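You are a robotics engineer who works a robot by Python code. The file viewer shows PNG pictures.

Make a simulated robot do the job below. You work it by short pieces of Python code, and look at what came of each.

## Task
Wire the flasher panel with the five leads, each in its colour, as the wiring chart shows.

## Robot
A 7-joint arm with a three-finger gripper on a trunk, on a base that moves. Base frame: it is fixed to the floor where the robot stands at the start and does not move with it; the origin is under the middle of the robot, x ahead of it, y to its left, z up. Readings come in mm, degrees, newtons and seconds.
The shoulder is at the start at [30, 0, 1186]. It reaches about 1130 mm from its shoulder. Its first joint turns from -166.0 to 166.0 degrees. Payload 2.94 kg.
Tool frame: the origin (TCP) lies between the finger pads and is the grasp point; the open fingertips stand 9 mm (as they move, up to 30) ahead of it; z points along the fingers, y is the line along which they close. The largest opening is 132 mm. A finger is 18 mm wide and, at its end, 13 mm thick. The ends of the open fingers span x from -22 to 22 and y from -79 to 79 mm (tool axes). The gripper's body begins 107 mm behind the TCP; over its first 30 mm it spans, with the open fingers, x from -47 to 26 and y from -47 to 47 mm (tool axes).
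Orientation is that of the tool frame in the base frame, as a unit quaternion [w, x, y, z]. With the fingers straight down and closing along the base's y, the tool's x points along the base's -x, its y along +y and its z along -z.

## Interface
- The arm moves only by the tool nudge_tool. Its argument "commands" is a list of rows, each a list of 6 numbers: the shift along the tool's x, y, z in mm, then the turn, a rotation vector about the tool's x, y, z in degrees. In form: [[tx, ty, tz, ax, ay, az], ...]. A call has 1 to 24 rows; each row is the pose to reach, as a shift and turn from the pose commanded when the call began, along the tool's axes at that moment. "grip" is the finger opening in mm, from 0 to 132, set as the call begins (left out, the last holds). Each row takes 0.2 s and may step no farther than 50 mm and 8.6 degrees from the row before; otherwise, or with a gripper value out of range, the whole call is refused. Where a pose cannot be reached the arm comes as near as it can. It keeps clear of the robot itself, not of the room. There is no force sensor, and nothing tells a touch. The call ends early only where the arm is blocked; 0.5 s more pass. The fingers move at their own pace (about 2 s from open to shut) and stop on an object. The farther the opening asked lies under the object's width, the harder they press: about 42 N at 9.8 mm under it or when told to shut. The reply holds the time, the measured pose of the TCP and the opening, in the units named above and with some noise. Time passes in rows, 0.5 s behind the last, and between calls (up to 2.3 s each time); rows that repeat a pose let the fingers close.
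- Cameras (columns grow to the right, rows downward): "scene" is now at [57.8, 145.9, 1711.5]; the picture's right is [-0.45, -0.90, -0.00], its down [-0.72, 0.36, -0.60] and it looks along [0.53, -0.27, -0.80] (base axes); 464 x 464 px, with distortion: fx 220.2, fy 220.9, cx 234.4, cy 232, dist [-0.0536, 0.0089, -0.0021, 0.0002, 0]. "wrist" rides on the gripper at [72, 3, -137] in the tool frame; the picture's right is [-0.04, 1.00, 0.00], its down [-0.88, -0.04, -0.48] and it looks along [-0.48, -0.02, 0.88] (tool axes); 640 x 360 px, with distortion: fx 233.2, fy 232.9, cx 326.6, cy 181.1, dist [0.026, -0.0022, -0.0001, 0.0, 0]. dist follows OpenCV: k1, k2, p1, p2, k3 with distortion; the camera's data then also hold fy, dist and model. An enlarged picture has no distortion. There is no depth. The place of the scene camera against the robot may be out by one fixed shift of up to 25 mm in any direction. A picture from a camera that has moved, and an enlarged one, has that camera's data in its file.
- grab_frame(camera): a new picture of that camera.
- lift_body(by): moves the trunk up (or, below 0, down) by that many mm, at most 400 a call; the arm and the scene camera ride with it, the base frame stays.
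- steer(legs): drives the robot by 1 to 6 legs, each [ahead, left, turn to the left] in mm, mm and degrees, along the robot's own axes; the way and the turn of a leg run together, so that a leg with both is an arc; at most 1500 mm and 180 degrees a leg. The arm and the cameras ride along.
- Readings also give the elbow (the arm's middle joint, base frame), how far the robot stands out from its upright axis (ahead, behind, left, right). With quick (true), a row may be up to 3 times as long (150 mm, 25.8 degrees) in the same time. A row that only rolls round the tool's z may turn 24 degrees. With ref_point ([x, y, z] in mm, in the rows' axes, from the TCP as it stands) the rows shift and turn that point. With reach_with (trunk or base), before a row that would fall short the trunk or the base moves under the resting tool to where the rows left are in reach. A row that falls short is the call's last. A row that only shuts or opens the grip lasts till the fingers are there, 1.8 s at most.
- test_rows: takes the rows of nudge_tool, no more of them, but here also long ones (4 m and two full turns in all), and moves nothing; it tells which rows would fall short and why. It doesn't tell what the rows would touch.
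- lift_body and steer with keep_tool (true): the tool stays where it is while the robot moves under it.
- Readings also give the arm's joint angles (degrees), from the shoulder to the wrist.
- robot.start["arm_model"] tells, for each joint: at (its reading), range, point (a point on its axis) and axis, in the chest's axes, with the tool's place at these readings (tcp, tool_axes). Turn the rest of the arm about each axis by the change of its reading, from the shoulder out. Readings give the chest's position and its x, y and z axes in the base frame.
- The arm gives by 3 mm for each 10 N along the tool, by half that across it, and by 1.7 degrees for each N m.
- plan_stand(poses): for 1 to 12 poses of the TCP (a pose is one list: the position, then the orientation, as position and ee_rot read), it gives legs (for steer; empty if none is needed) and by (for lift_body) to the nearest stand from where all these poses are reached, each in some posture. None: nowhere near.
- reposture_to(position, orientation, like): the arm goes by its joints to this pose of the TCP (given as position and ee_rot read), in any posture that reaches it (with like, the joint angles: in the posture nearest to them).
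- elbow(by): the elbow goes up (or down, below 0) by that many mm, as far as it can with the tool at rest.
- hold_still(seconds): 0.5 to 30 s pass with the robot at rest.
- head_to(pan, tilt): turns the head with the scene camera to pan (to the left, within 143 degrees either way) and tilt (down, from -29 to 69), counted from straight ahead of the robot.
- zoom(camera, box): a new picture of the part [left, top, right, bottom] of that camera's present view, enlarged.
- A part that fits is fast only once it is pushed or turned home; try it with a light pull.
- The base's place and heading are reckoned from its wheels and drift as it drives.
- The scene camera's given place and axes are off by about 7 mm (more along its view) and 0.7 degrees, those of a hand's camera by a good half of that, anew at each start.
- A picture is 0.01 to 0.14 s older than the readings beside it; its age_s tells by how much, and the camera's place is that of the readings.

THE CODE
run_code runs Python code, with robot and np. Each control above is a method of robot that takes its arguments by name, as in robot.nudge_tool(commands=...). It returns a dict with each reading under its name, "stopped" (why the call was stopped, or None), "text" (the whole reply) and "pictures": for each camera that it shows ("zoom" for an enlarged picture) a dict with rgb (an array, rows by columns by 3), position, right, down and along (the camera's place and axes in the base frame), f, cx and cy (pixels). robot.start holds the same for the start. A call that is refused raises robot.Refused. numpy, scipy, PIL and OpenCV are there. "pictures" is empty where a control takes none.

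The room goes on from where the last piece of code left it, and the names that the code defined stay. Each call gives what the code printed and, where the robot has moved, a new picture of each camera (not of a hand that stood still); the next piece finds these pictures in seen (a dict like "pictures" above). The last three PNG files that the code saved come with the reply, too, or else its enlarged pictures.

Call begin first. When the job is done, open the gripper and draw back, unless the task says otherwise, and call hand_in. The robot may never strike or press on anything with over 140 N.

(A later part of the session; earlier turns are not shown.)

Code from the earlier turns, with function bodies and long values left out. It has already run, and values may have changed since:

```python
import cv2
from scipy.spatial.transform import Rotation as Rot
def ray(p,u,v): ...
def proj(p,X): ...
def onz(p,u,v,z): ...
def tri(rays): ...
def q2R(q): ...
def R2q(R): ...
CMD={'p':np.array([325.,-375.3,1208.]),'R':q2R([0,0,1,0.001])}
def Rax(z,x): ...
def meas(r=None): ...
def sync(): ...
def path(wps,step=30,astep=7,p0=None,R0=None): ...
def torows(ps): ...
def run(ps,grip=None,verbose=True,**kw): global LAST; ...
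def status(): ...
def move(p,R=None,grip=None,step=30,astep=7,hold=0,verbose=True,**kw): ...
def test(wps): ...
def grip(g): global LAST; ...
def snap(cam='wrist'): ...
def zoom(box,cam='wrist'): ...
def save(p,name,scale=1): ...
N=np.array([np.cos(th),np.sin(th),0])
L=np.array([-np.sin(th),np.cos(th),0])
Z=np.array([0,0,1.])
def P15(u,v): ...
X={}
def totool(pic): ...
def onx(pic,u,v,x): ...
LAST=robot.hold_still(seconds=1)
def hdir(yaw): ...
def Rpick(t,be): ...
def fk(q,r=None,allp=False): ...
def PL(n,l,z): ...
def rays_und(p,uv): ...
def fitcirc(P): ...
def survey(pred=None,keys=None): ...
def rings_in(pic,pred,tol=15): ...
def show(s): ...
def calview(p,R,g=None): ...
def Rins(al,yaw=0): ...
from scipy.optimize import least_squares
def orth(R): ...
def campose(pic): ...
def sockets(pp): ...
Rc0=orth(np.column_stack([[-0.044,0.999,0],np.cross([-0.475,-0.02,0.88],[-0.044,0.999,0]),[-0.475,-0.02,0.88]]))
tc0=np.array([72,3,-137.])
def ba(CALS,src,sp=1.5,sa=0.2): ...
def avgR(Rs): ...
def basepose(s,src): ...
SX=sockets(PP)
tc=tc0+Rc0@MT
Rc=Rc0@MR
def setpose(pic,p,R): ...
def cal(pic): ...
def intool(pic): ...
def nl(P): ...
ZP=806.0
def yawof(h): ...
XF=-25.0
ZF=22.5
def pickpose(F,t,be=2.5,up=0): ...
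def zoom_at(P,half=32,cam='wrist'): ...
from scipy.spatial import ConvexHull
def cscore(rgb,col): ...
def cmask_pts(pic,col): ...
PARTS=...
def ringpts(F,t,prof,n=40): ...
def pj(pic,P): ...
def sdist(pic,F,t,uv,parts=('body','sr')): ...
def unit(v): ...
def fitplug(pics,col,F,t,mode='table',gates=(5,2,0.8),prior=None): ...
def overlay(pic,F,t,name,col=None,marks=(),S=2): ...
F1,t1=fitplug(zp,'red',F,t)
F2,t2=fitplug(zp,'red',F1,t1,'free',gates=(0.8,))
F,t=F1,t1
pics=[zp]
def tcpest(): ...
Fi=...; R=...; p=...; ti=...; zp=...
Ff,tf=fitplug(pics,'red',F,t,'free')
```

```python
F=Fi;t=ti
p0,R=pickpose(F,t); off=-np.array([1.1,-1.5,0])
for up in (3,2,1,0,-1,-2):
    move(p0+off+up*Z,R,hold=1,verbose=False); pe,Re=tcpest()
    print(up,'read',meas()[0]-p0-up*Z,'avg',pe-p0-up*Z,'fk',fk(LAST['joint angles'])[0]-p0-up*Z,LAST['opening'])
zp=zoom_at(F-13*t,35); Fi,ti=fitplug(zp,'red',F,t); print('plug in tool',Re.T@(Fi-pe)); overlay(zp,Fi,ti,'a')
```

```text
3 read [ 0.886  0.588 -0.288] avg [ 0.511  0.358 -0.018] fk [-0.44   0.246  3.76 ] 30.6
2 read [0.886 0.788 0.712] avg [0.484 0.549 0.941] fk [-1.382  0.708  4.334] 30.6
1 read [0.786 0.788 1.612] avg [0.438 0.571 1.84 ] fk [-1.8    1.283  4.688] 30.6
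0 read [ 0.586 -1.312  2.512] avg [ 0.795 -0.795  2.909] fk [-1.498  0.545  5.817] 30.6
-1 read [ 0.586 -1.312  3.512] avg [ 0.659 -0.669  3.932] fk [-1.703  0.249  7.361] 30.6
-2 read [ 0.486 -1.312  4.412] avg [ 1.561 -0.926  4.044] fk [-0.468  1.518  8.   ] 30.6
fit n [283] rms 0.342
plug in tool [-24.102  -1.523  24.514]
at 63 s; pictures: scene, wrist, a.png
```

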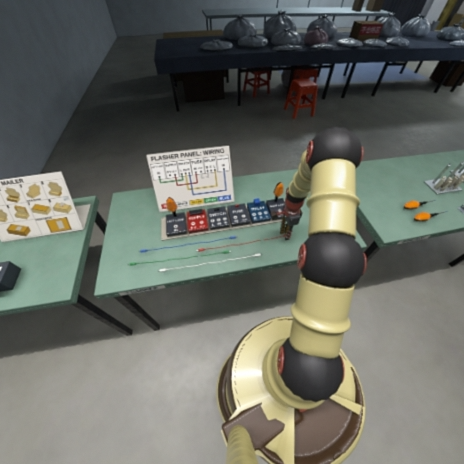

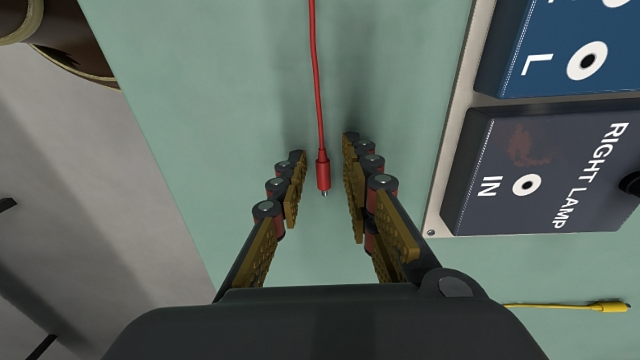

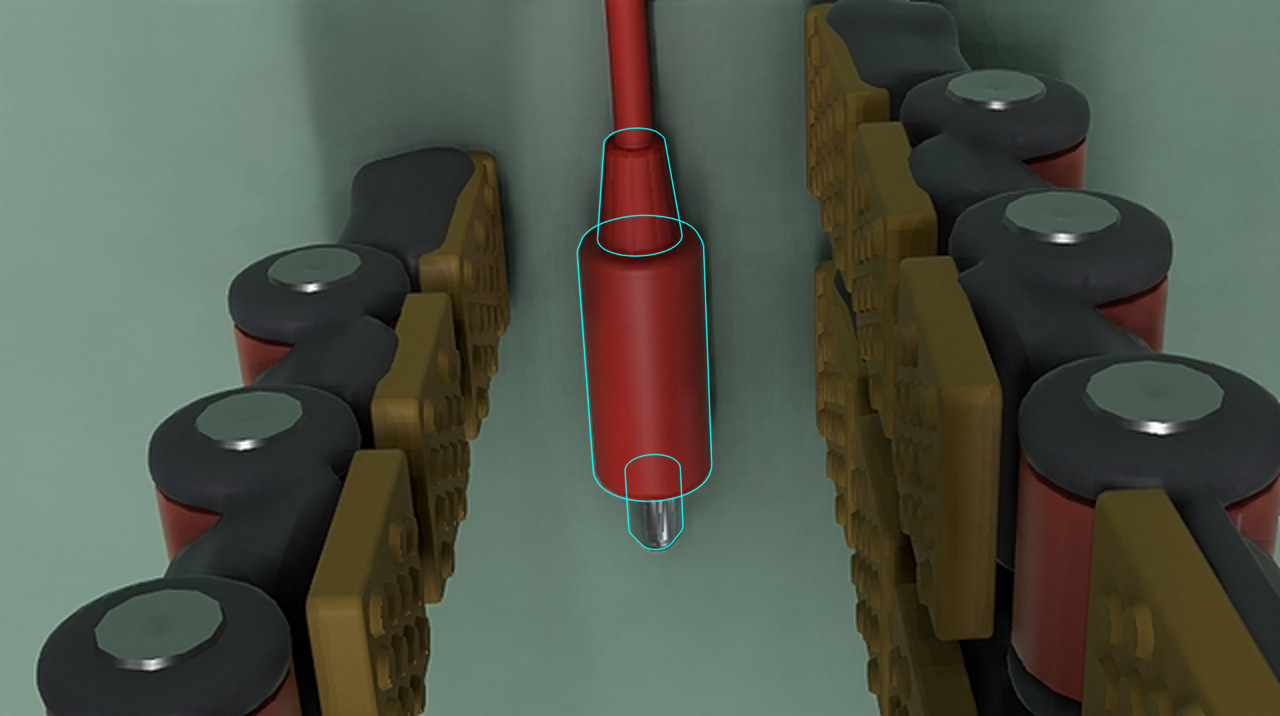

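```python
def pickpose(F,t,be=1.0,up=0):
    R=Rins(90+be,yawof(-t))
    p=F-R@np.array([XF,0,24.0]); p[2]=829.15+22*np.sin(np.radians(be))+up
    return p,R
F,t=Fi,ti
p0,R=pickpose(F,t)
move(p0+3*Z+off,R,hold=1)
def servo(pt,R=None,n=3,tol=0.5,mask=(1,1,1),verbose=False):
    for i in range(n):
        pe,Re=tcpest(); e=(pt-pe)*np.array(mask)
        if verbose: print('servo',e)
        if np.abs(e).max()<tol: break
        move(CMD['p']+e*0.9,R,hold=1,verbose=False)
servo(p0+2*Z,verbose=True)
move(CMD['p']-1.5*Z,hold=1)
zp=zoom_at(F-13*t,35); Fi,ti=fitplug(zp,'red',F,t); pe,Re=tcpest(); print('plug in tool',Re.T@(Fi-pe),Re.T@ti,pe-p0)
grip(8)
zp=zoom_at(F-13*t,35);save(zp,'a',2)
```

```text
pos [ 532.  -364.2  832.4] err [ 1.211 -0.859 -0.134] aerr [-0.138  0.05   0.037] open 30.6 J [35.6, 44.0, 13.2, 91.9, -2.0, 30.2, 70.9] t 63.9
servo [-0.013 -0.101 -0.608]
servo [-0.075  0.27  -0.576]
servo [ 0.287 -0.98   1.872]
pos [ 532.9 -366.2  831.5] err [ 1.933 -2.129 -0.153] aerr [-0.207  0.141  0.036] open 30.6 J [35.7, 44.1, 13.2, 91.8, -2.0, 30.2, 71.0] t 66.3
fit n [288] rms 0.332
plug in tool [-23.666  -1.196  26.235] [-1.    -0.002  0.021] [ 0.65  -1.219  2.201]
pos [ 532.7 -366.3  831.7] err [ 1.733 -2.229  0.047] aerr [0.044 0.19  0.035] open 12.2 J [35.8, 44.1, 13.2, 91.7, -2.0, 30.5, 70.9] t 67.9
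at 68 s; pictures: scene, wrist, a.png
```

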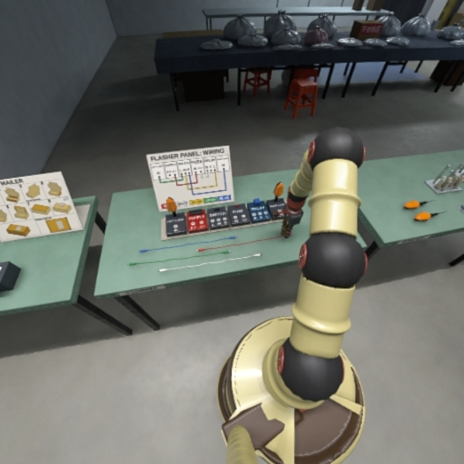

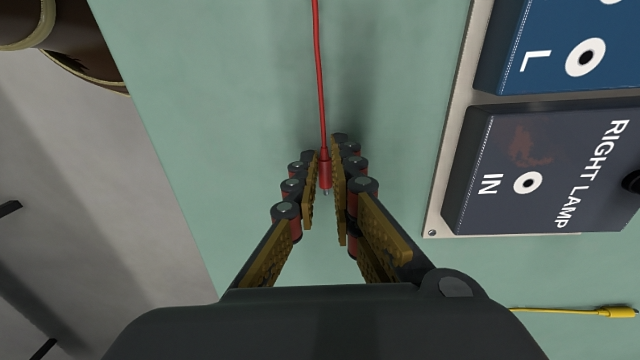

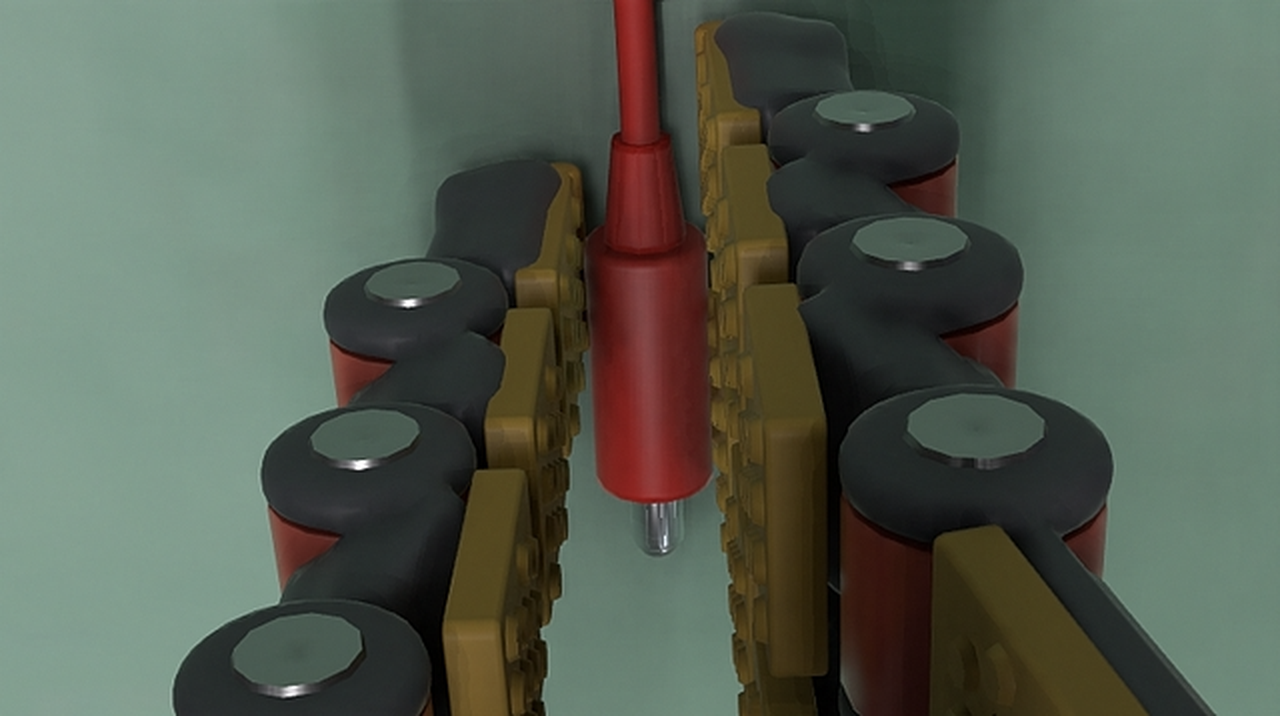

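```python
grip(19)
move(CMD['p']+[0,0,829.2-CMD['p'][2]]+1.2*L,hold=1)
zp=zoom_at(F-13*t,35); Fi,ti=fitplug(zp,'red',F,t); pe,Re=tcpest(); print('plug in tool',Re.T@(Fi-pe),Re.T@ti,pe-p0)
grip(7)
zp=zoom_at(F-13*t,35);save(zp,'a',2)
```

```text
pos [ 532.6 -365.8  831.8] err [ 1.633 -1.729  0.147] aerr [0.044 0.19  0.035] open 19.4 J [35.7, 44.1, 13.2, 91.7, -2.0, 30.5, 70.9] t 68.9
pos [ 531.1 -365.2  829.2] err [-0.158 -2.293  0.   ] aerr [0.135 0.26  0.034] open 18.8 J [35.7, 44.4, 13.3, 91.5, -1.9, 30.4, 70.9] t 69.4
fit n [286] rms 0.34
plug in tool [-25.151  -0.293  23.919] [-1.    -0.013  0.018] [-0.312 -0.499 -0.068]
pos [ 533.1 -364.4  829.4] err [ 1.842 -1.493  0.2  ] aerr [-0.158 -0.11   0.129] open 12.0 J [35.6, 44.1, 13.4, 91.8, -1.8, 29.8, 70.8] t 70.4
at 70 s; pictures: scene, wrist, a.png
```

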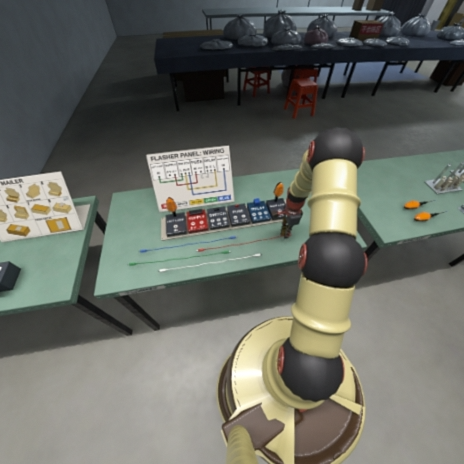

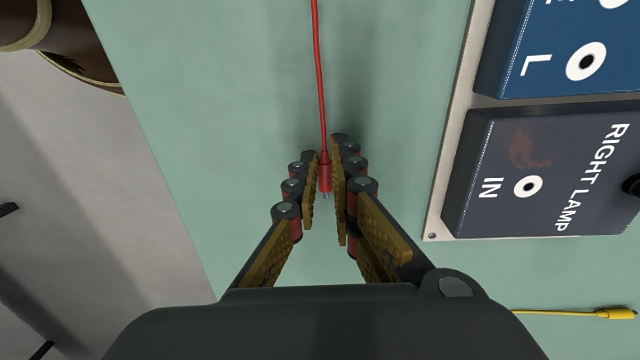

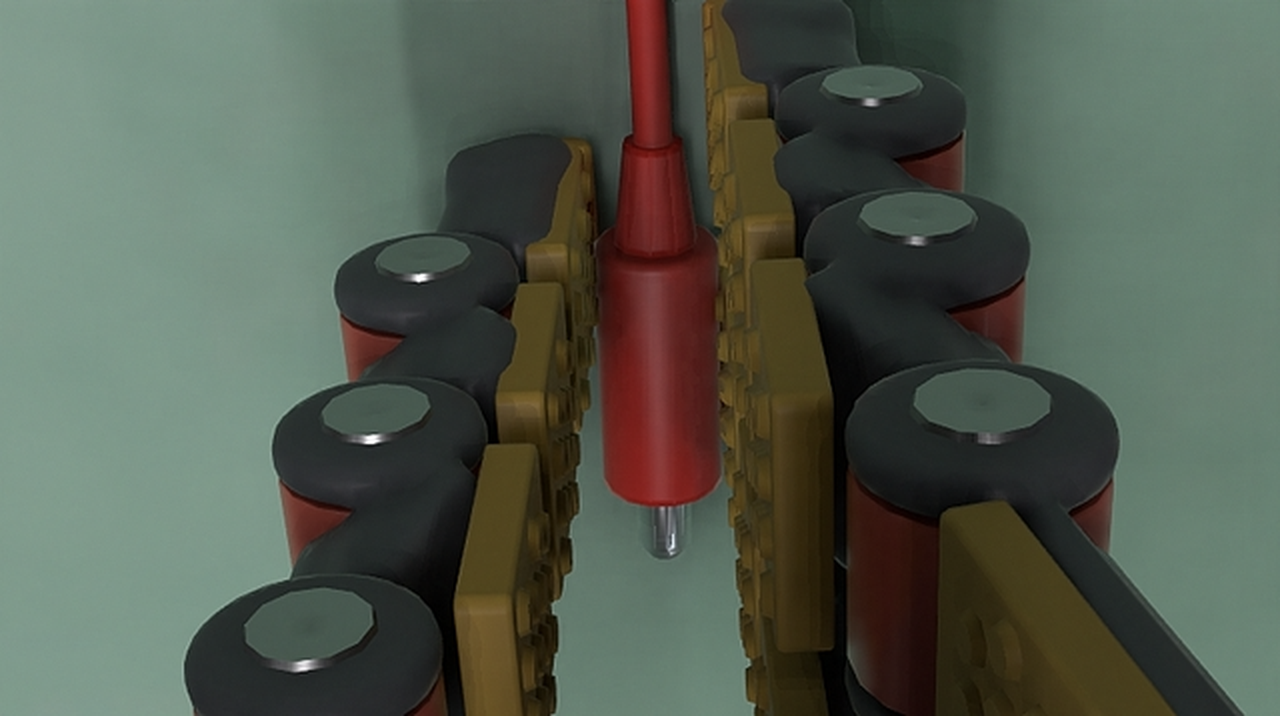

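```python
HB=[272,140,380,215]
def handpic(): return intool(zoom(HB))
h0=handpic()
grip(0)
move(CMD['p']+30*Z,step=10,hold=1)
h1=handpic()
for h in (h0,h1):
    Fh,thh=fitplug(h,'red',[-25,0,24],[-1,0,0],'free',prior=lambda F,t:[(F[2]-24)*3,t[2]*100]);print(Fh,thh)
overlay(h1,Fh,thh,'a','red')
zs=zoom_at(meas()[0],70,'scene');save(zs,'b',2)
```

```text
pos [ 533.1 -364.9  829.5] err [ 1.842 -1.993  0.3  ] aerr [-0.019 -0.292  0.039] open 11.7 J [35.7, 44.2, 13.4, 91.7, -1.7, 30.0, 70.8] t 71.2
pos [ 531.9 -363.6  861. ] err [ 0.642 -0.693  1.8  ] aerr [-0.019 -0.292  0.039] open 11.7 J [35.6, 41.4, 12.8, 92.9, -1.6, 32.2, 70.7] t 72.2
fit n [327] rms 0.844
[-28.847  -0.315  28.844] [-1.    -0.019 -0.002]
fit n [331] rms 0.409
[-26.935  -0.25   25.565] [-1.    -0.021  0.   ]
at 72 s; pictures: scene, wrist, a.png, b.png
```

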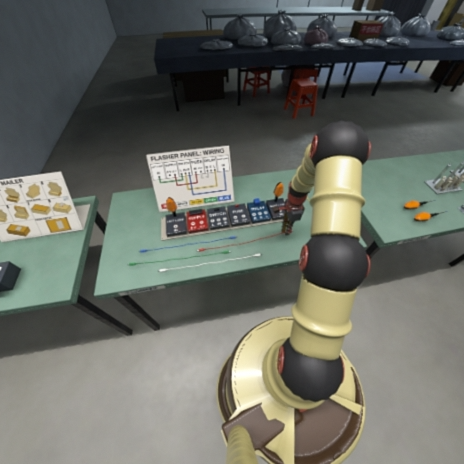

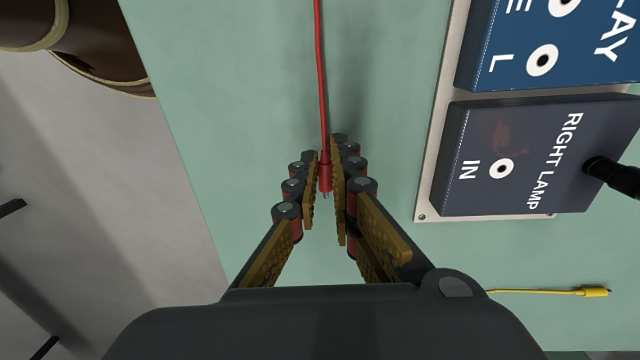

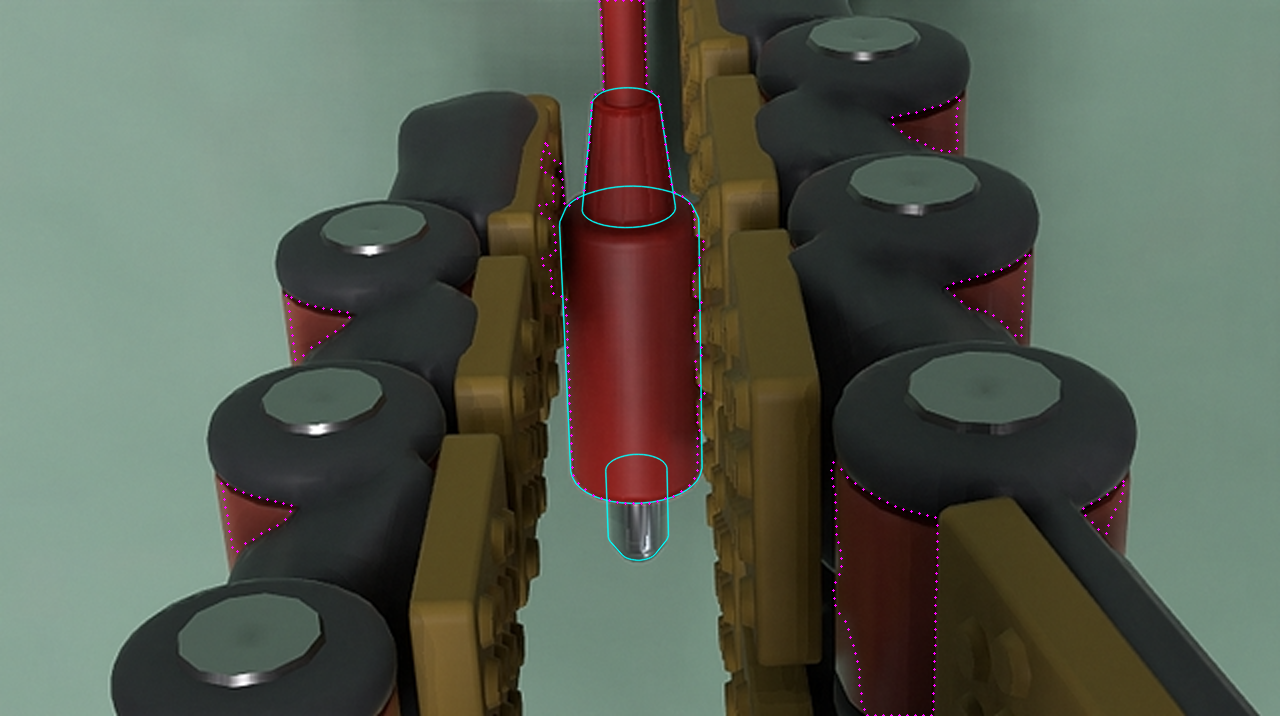

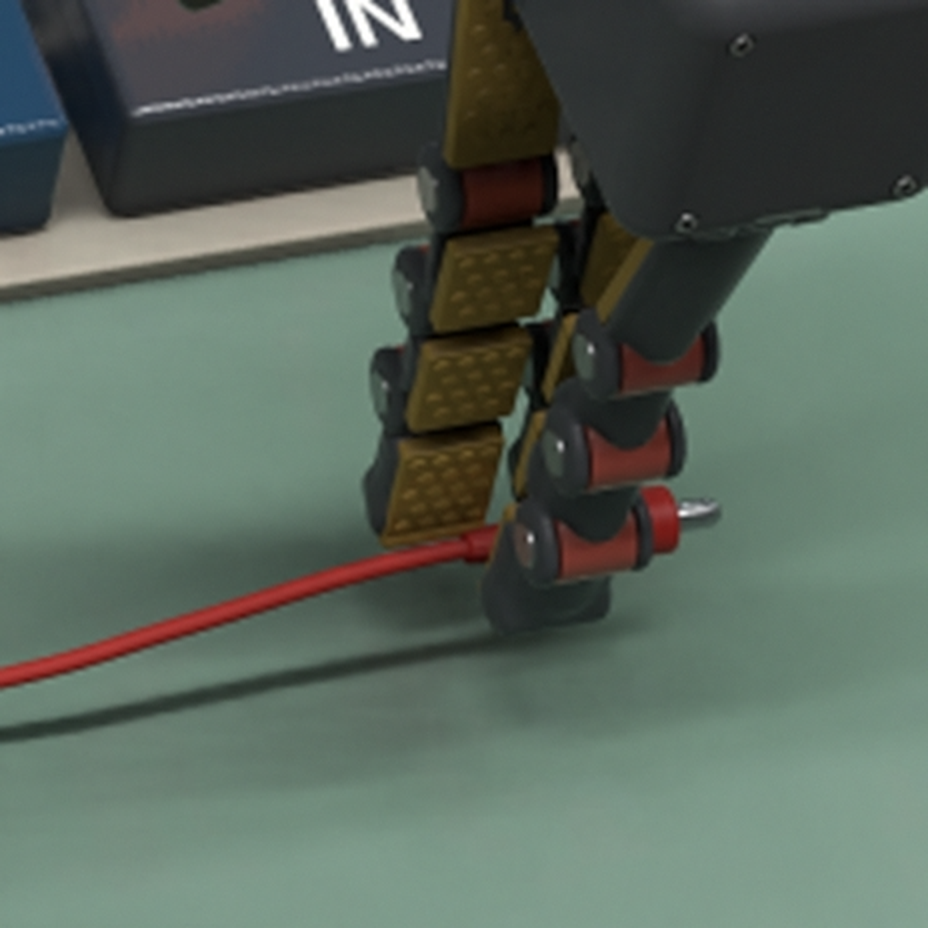

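```python
PARTS={'body':[(0,5.85),(-0.3,5.95),(-23.6,5.95),(-24.9,5.4),(-25.4,4.4)],'sr':[(-25.4,3.9),(-35,2.75),(-35.4,2.4)],'pin':[(0,2.75),(6.8,2.75),(8.5,1.7),(9.0,0.8)]}
def fithand(col,zf=24.0,tz=0.018,F0=None,name='a'):
    h=handpic()
    F0=np.array([-25.5,0,zf]) if F0 is None else F0
    Fh,th_=fitplug(h,col,F0,[-1,0,tz],'free',gates=(3,1,0.5),prior=lambda F,t:[(F[2]-zf)*30,(t[2]-tz)*1000])
    print('in hand',Fh,th_); overlay(h,Fh,th_,name); return Fh,th_
FH,TH=fithand('red')
def alyaw(R):
    y=R[:,1]; h=np.cross(Z,y); h[2]=0; h=unit(h)
    return np.degrees(np.arctan2(-R[2,2],R[:,2]@h)),yawof(h)
print(alyaw(CMD['R']))
def plugpath(wps,ref=None,step=25,astep=6):
    ref=np.array([-25,0,24.]) if ref is None else ref
    al,yw=alyaw(CMD['R']);P=CMD['p']+CMD['R']@ref;out=[]
    for k,(P2,al2,yw2) in enumerate(wps):
        if k==0: yw=yw+360*np.round((yw2-yw)/360)
        n=int(max(1,np.ceil(np.linalg.norm(P2-P)/step),np.ceil(np.hypot(al2-al,yw2-yw)/astep)))
        for i in range(1,n+1):
            s=i/n;R=Rins(al+(al2-al)*s,yw+(yw2-yw)*s);out.append((P+(P2-P)*s-R@ref,R))
        P,al,yw=P2,al2,yw2
    return out
def check(ps):
    k=max(1,int(np.ceil(len(ps)/23)));q=ps[k-1::k]+[ps[-1]]
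    t=robot.test_rows(commands=torows(q[:24]))['text']
    if 'every row' not in t: print(t);return False
    return True
def go(wps,hold=2,grip=None,**kw):
    ps=plugpath(wps,**kw)
    if check(ps): return run(ps+[ps[-1]]*hold,grip)
    return False
go([(PL(620,-190,880),70,85),(PL(660,-90,910),20,45)])
def scene(name='b',box=(110,150,350,300),S=2):
    zs=zoom(box,'scene');save(zs,name,S);return zs
zs=scene()
```

```text
fit n [303] rms 0.266
in hand [-25.859  -0.132  24.   ] [-1.    -0.02   0.018]
(np.float64(91.0), np.float64(89.0095521698516))
pos [ 608.7 -256.6  942. ] err [ 2.08  -2.393  0.299] aerr [-0.255  0.306  0.178] open 11.7 J [46.9, 40.0, 24.4, 98.4, 95.4, 67.2, 17.9] t 75.8
at 76 s; pictures: scene, wrist, a.png, b.png
```

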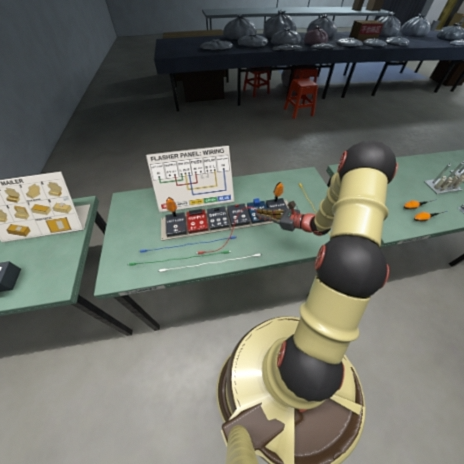

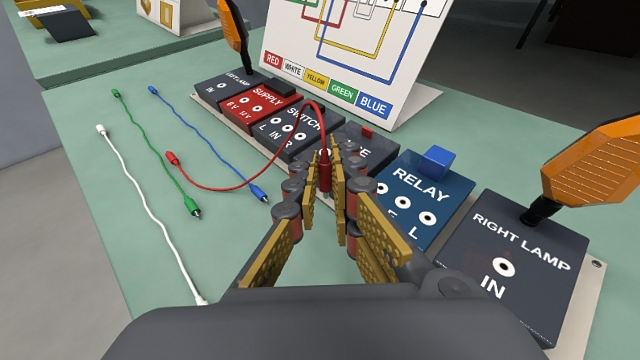

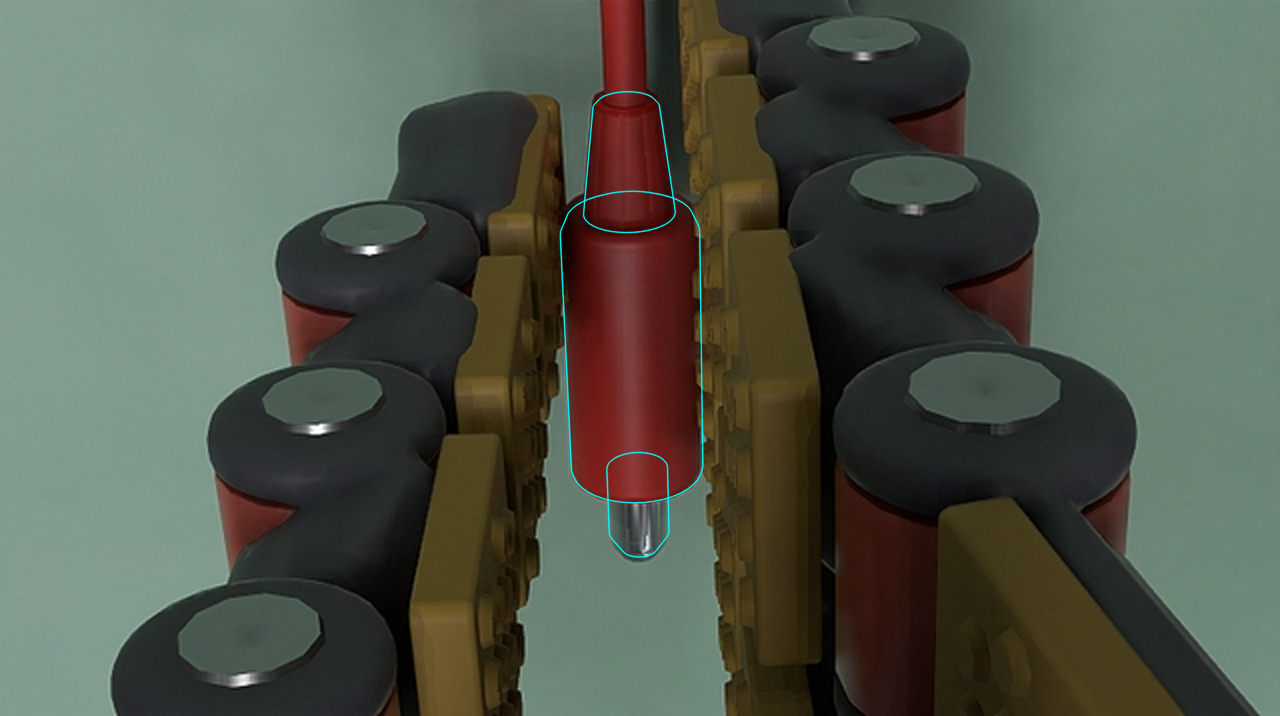

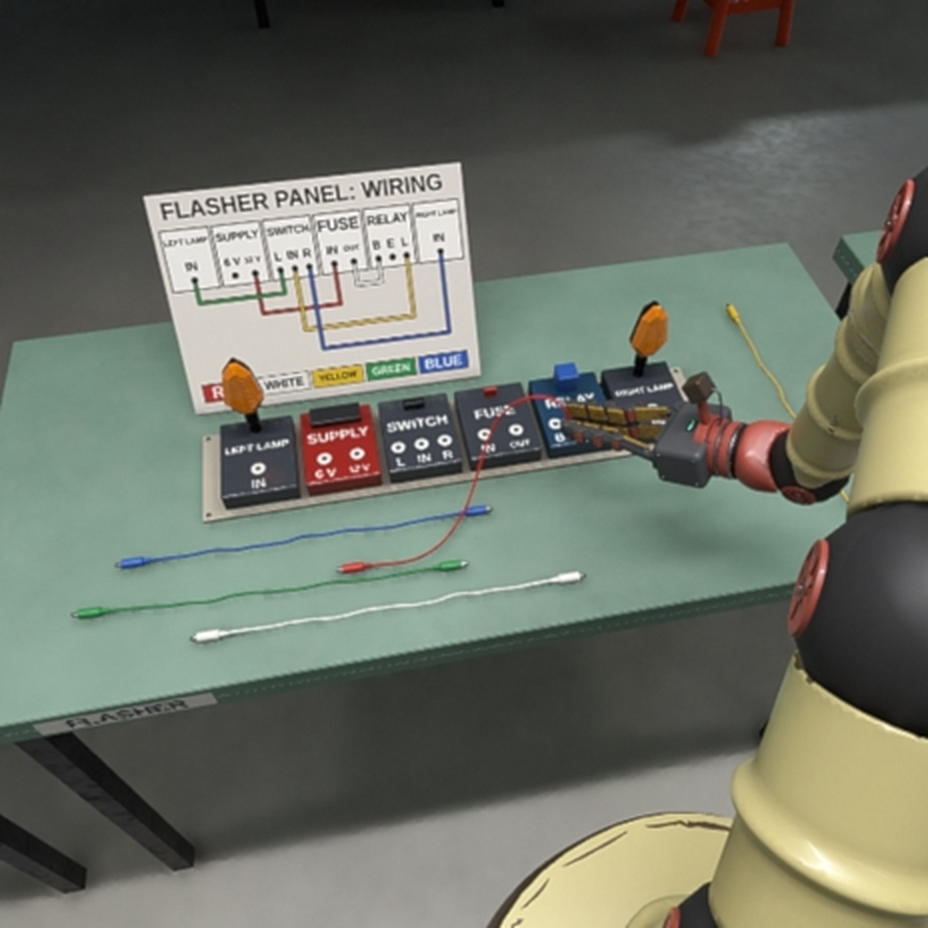

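```python
def locate(keys=None,verbose=True,rng=180,target=None):
    # camera pose from socket rings; returns true tool pose in the panel's (SX) frame
    full=cal(snap());res={}
    for k,P in SX.items():
        if keys and k not in keys: continue
        if target and np.linalg.norm(P-SX[target])>rng: continue
        dep=(P-full['position'])@full['along']
        if dep<30: continue
        u=proj(full,P)
        if not(15<u[0]<625 and 10<u[1]<290): continue
        w=max(54,233*36/dep);h=w*9/16
        u0=np.clip(u[0],w,640-w);v0=np.clip(u[1],h,360-h)
        res.update(rings_in(cal(zoom([u0-w,v0-h,u0+w,v0+h])),{k:P},6))
    p,R=campose(full)
    def f(x):
        R2=Rot.from_rotvec(np.radians(x[3:])).as_matrix()@R;o=[]
        for k,v in res.items():
            c=R2.T@(SX[k]-p-x[:3]);o+=list((c[:2]/c[2]-v['xy'])*233/0.05)
        return np.r_[o,x[:3]/1.0,x[3:]/0.12]
    r=least_squares(f,np.zeros(6),loss='soft_l1',f_scale=2);x=r.x
    Rt=Rot.from_rotvec(np.radians(x[3:])).as_matrix()@R@Rc.T;pt=p+x[:3]-Rt@tc
    if verbose: print('rings',list(res),'corr',x,'cost',round(r.cost,1))
    return pt,Rt
def report(k,name='a',verbose=True):
    pt,Rt=locate(target=k,verbose=verbose)
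    tip=pt+Rt@(FH+9*TH);e=tip-SX[k]
    h=hdir(alyaw(Rt)[1]);s=np.cross(Z,h)
    print('tip-hole: fwd %.2f left %.2f up %.2f'%(e@h,e@s,e[2]),' axis',np.degrees([Rt@TH@h,Rt@TH@s]),' true-cmd',pt-CMD['p'])
    if name:
        hp=handpic();overlay(hp,FH,TH,name,marks=[Rt.T@(SX[k]-pt),Rt.T@(tip*[1,1,0]+[0,0,SX[k][2]]-pt)])
    return e
go([(SX['fI']+50*Z-15*hdir(20),6,20),(SX['fI']+30*Z,4,20)])
FH,TH=fithand('red',name='c')
e=report('fI');zs=scene()
```

```text
pos [ 709.  -182.6  891.6] err [ 0.74  -0.18  -0.277] aerr [-0.041  0.3    0.248] open 11.7 J [27.2, 50.0, 33.5, 93.8, 146.6, 83.7, 1.5] t 78.6
fit n [299] rms 0.261
in hand [-25.627   0.01   24.   ] [-1.    -0.013  0.018]
rings ['rL', 'rE', 'rB', 'sI', 'sL', '12'] corr [ 0.384  0.719 -0.32   0.064 -0.011 -0.117] cost 2.3
tip-hole: fwd -0.33 left 0.12 up 19.10  axis [-3.248  0.732]  true-cmd [ 0.359  0.016 -1.18 ]
at 79 s; pictures: scene, wrist, c.png, a.png, b.png
```

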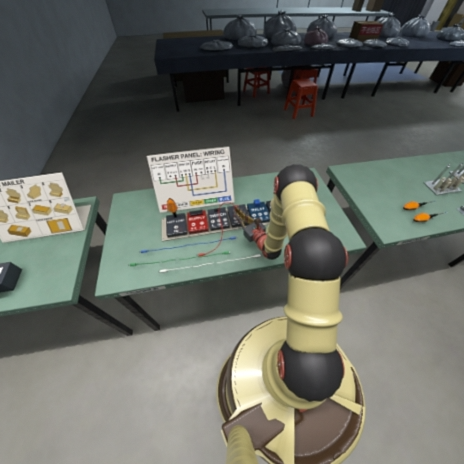

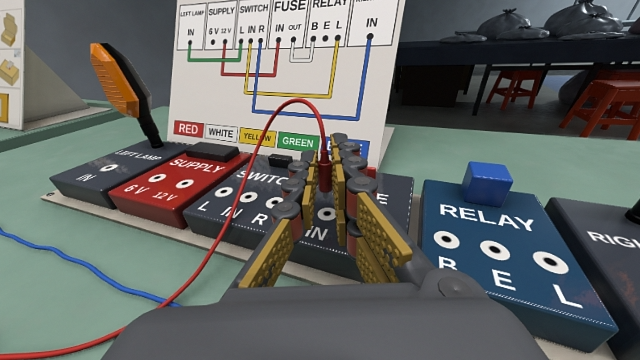

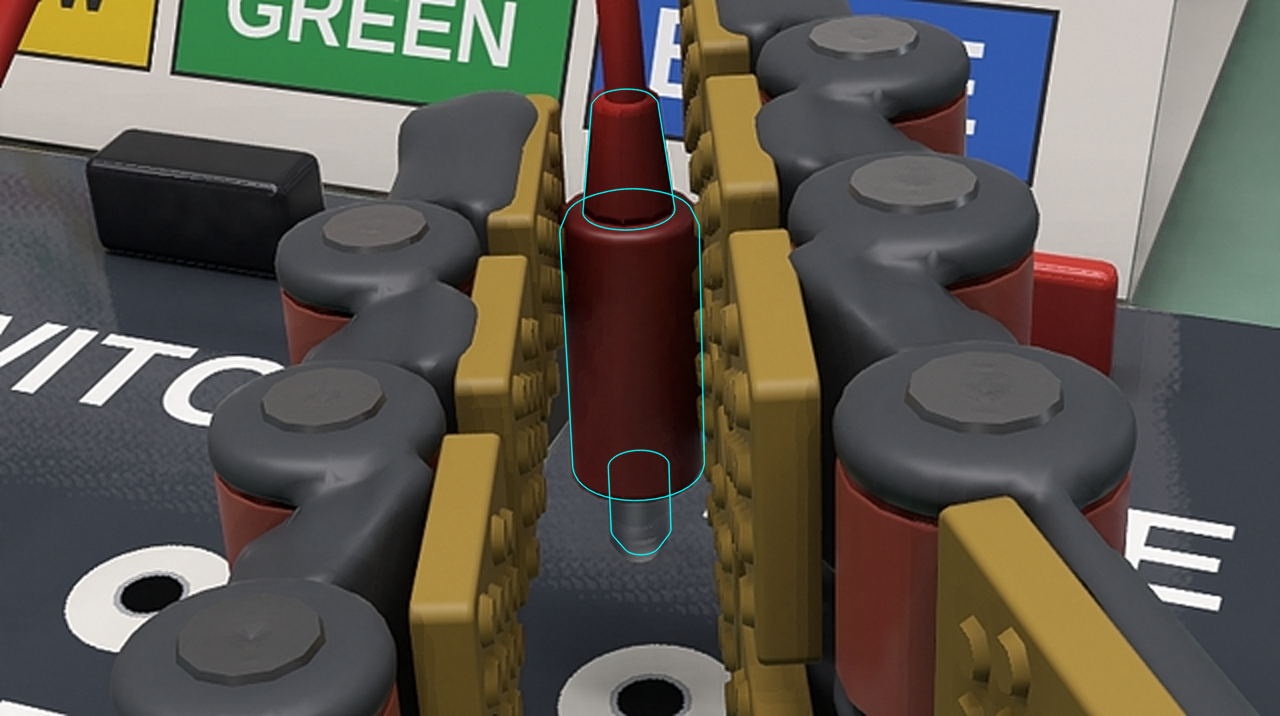

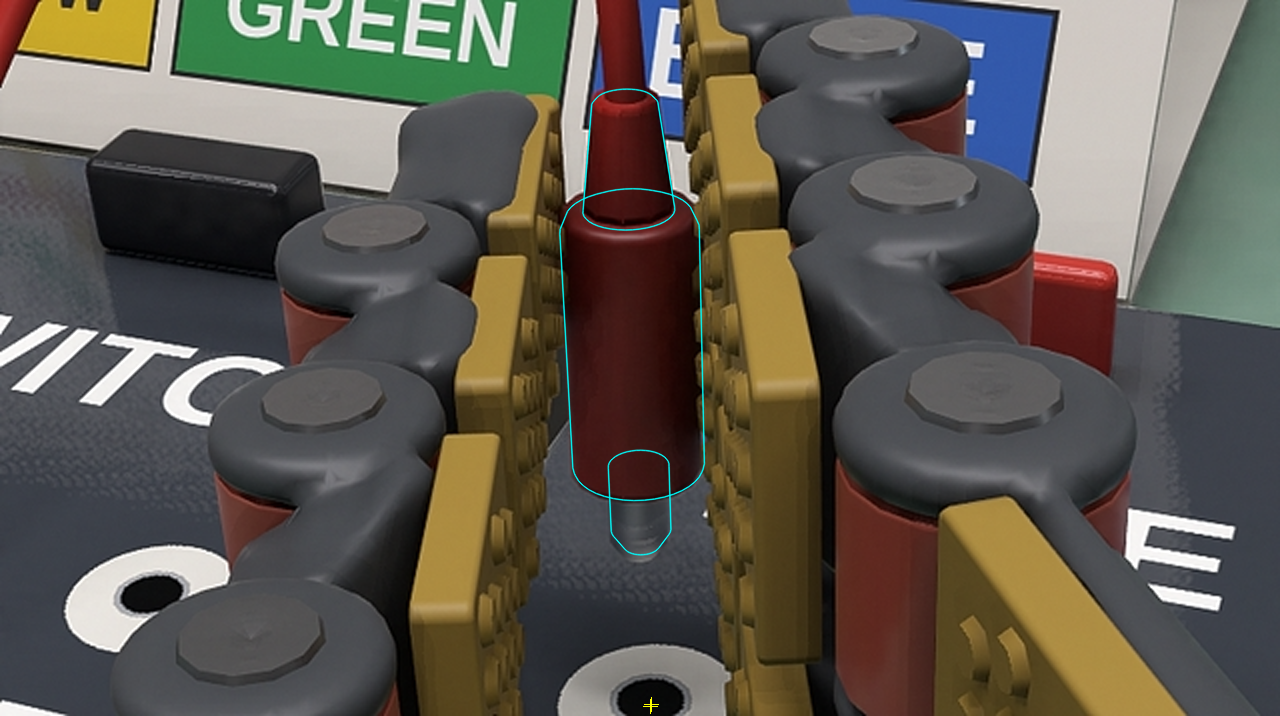

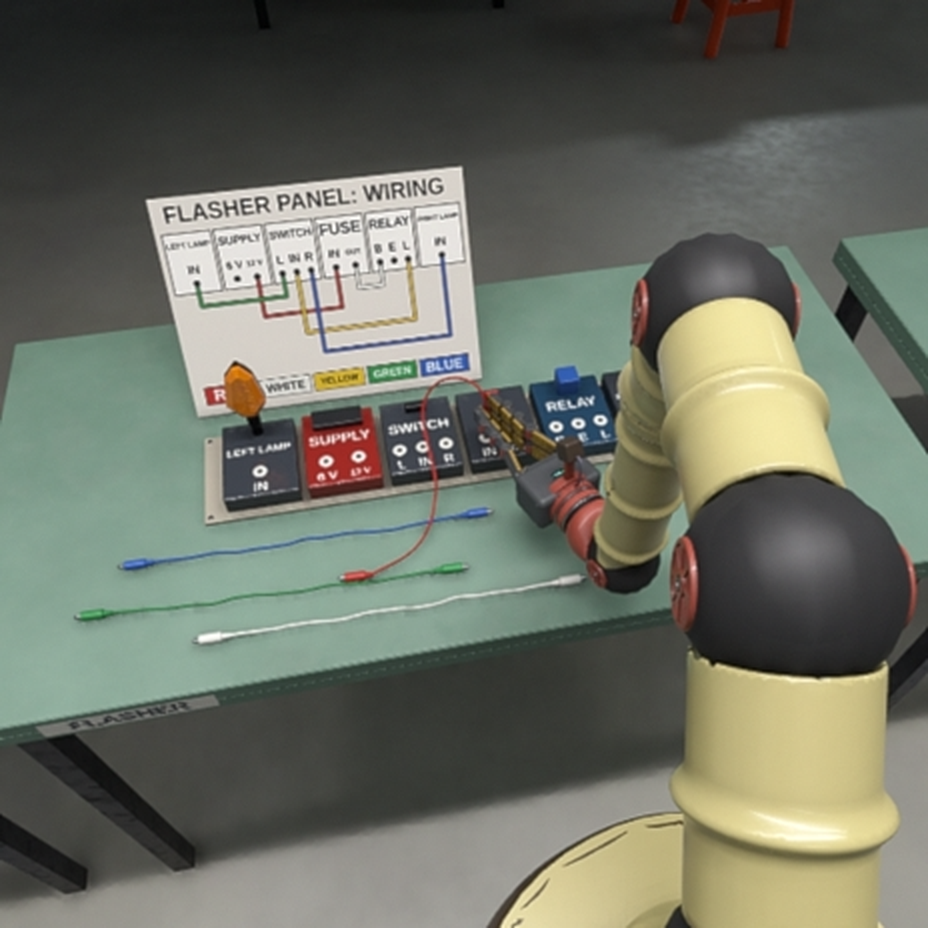

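```python
PARTS['pin']=[(0,2.75),(7.3,2.75),(9.0,1.7),(9.5,0.8)]
move(CMD['p']-e+3.5*Z,step=8,hold=1)
e=report('fI')
zs=zoom_at(SX['fI']+15*Z,60,'scene');save(zs,'b',2)
```

```text
pos [ 709.5 -183.1  874.8] err [ 0.9   -0.593 -1.476] aerr [-0.041  0.3    0.248] open 11.7 J [27.3, 52.1, 33.7, 92.0, 146.5, 84.1, 1.2] t 79.4
rings ['rL', 'rE', 'rB', 'sR', 'sI', 'sL', '12'] corr [-0.004  0.071  0.11   0.036 -0.013 -0.061] cost 0.4
tip-hole: fwd -0.14 left -1.25 up 3.07  axis [-3.234  0.739]  true-cmd [ 0.345 -1.249 -1.617]
at 79 s; pictures: scene, wrist, a.png, b.png
```

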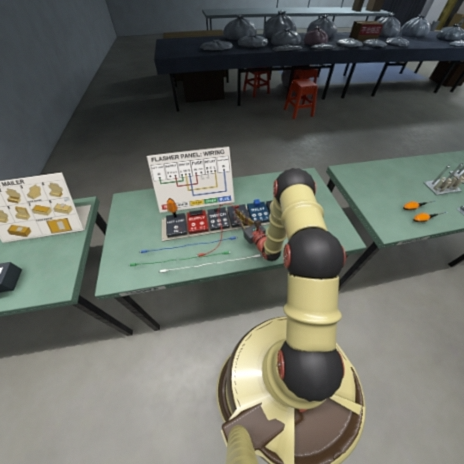

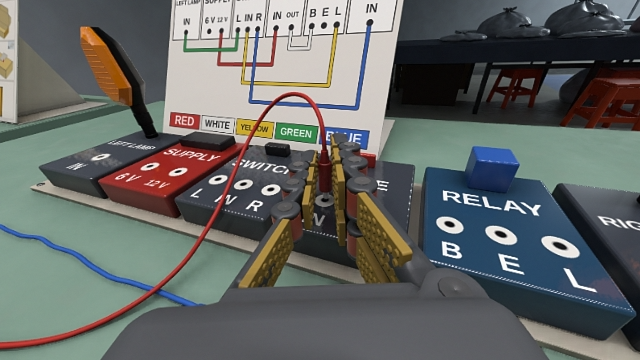

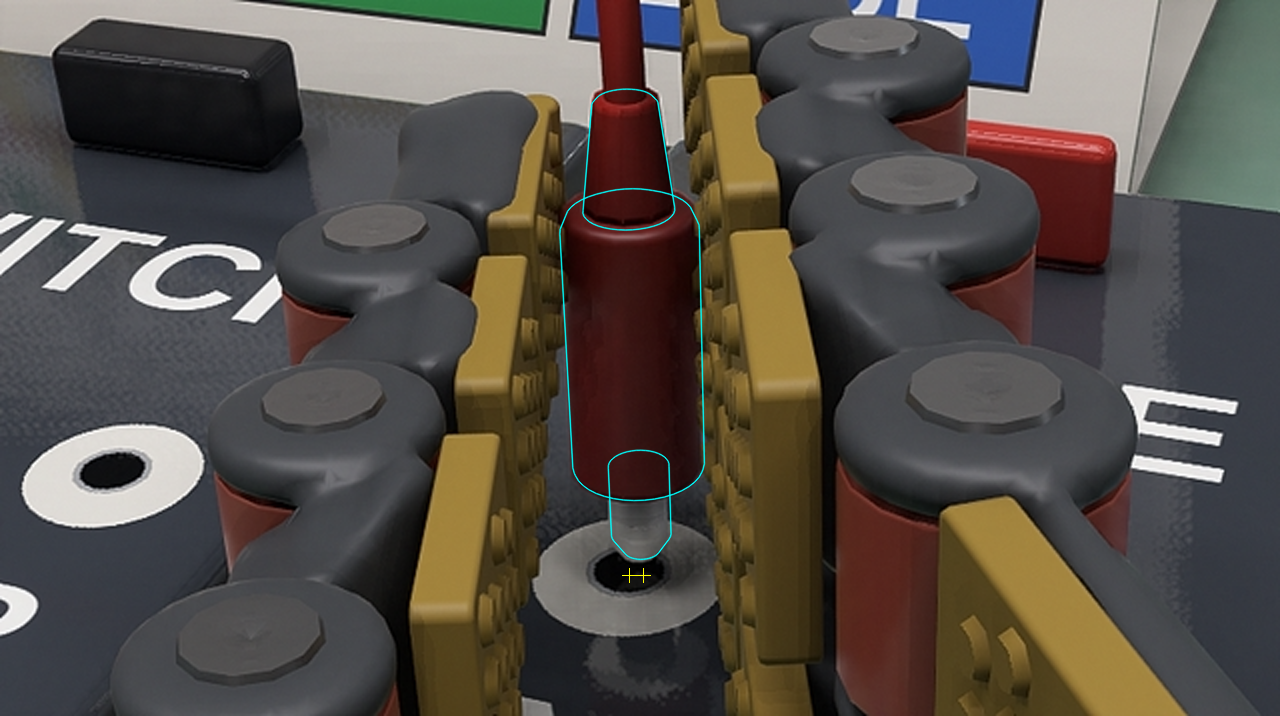

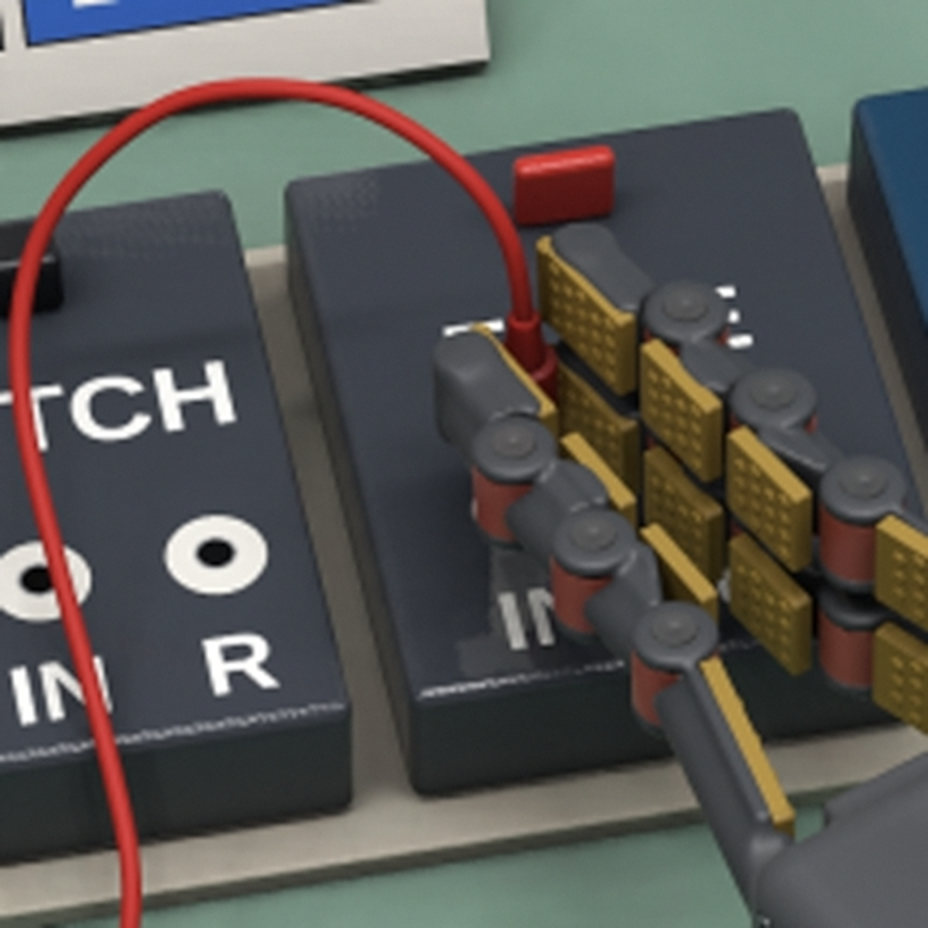

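```python
move(CMD['p']-e*[1,1,0]-1*Z,hold=1,verbose=False); e=report('fI',None,False)
move(CMD['p']-e*[.7,.7,0]-2.5*Z,hold=1,verbose=False); e=report('fI','c',False)
move(CMD['p']-3*Z,hold=1,verbose=False); e=report('fI','a',False)
```

```text
tip-hole: fwd 0.46 left -0.81 up 2.05  axis [-3.278  0.766]  true-cmd [ 0.923 -2.02  -1.616]
tip-hole: fwd -0.11 left -0.19 up 0.54  axis [-3.277  0.7  ]  true-cmd [ 0.658 -1.938 -0.629]
tip-hole: fwd -0.09 left -0.19 up -1.27  axis [-3.259  0.681]  true-cmd [ 0.666 -1.917  0.558]
at 81 s; pictures: scene, wrist, c.png, a.png
```

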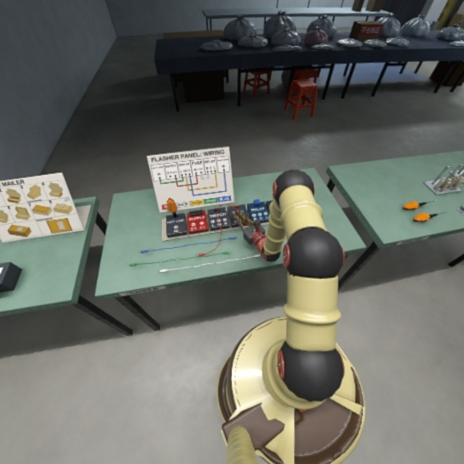

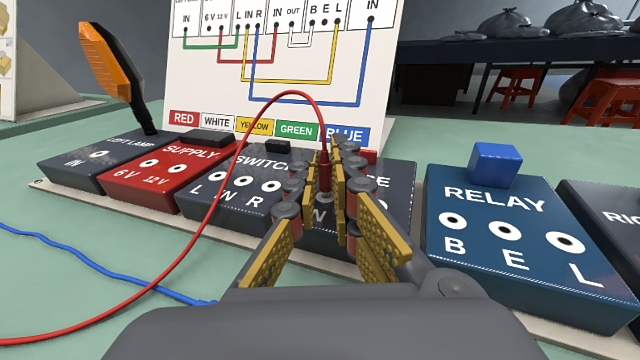

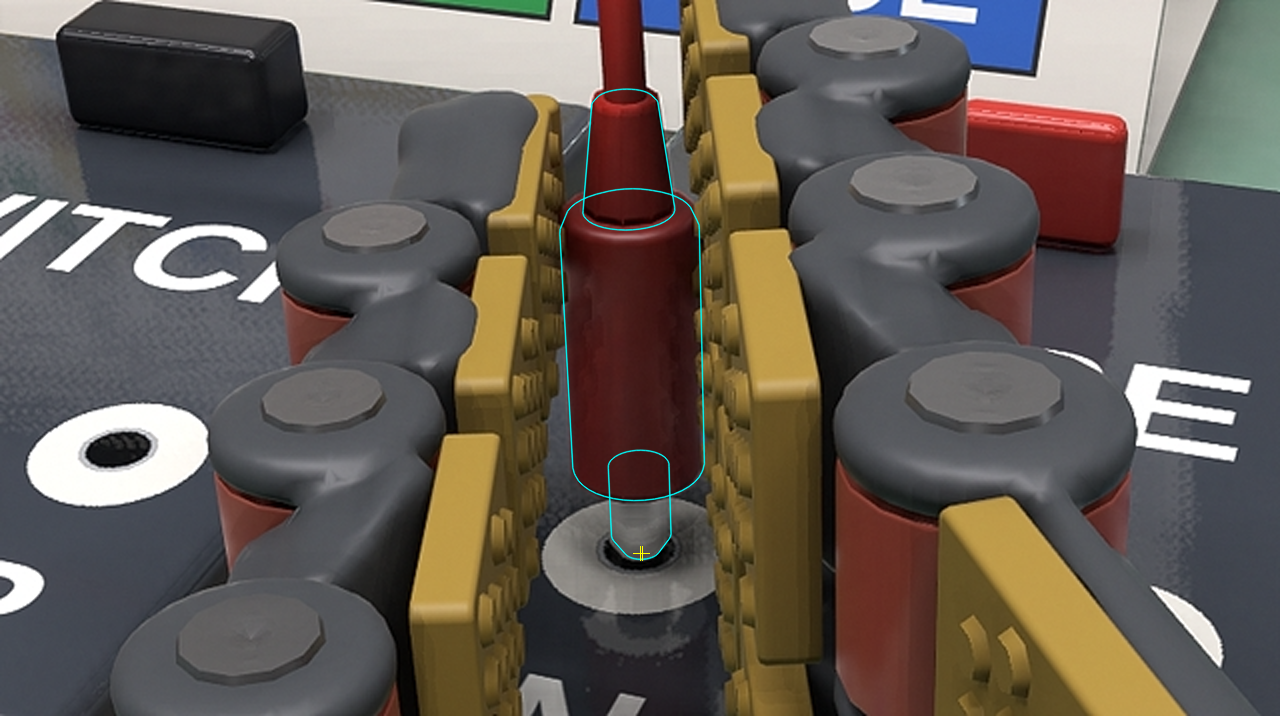

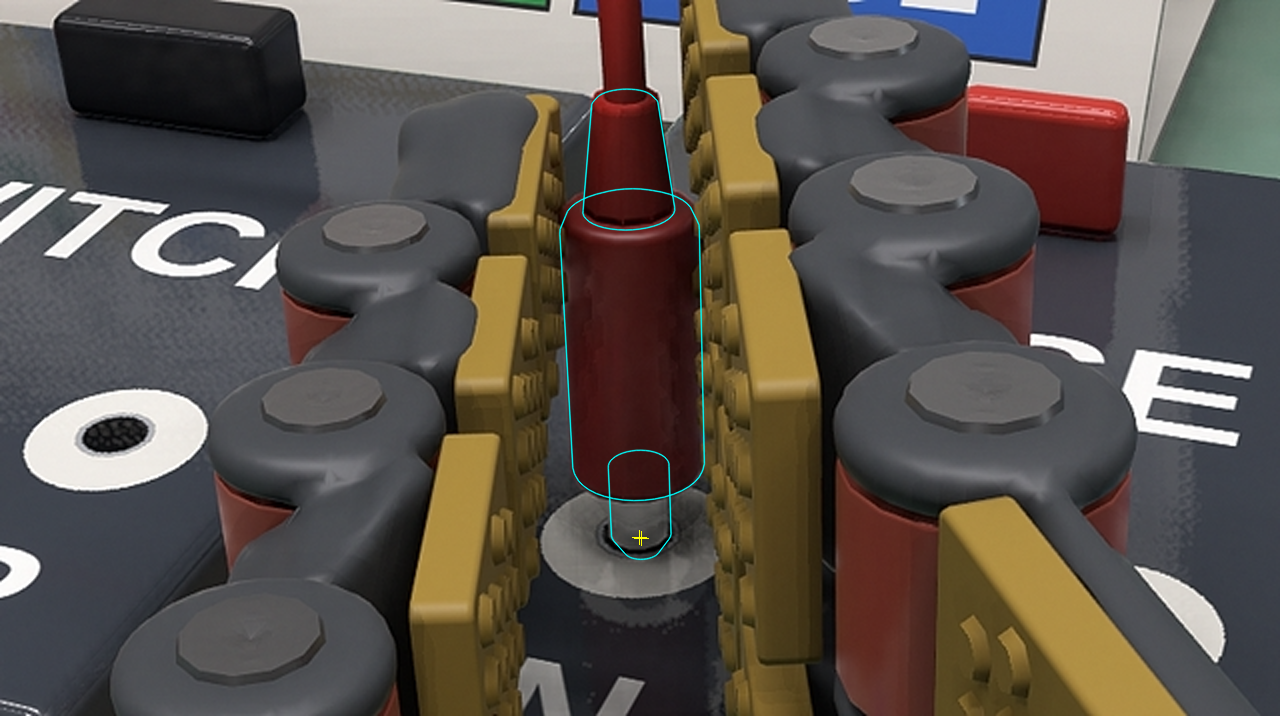

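```python
for i in range(3):
    move(CMD['p']-3*Z,hold=1,verbose=False); e=report('fI','abc'[i],False)
status()
```

```text
tip-hole: fwd -0.16 left -0.21 up -2.72  axis [-2.684  0.493]  true-cmd [ 0.221 -1.816  1.889]
tip-hole: fwd -0.20 left -0.18 up -4.02  axis [-2.344  0.442]  true-cmd [-0.036 -1.8    3.453]
tip-hole: fwd -0.34 left -0.14 up -8.12  axis [-2.435  0.543]  true-cmd [-0.114 -1.867  2.389]
pos [ 708.9 -182.4  862.6] err [ 0.678 -1.678  1.824] aerr [-0.166 -0.518  0.093] open 11.7 J [27.1, 54.1, 34.0, 90.2, 146.8, 85.2, 0.7] t 82.9
at 83 s; pictures: scene, wrist, a.png, b.png, c.png
```

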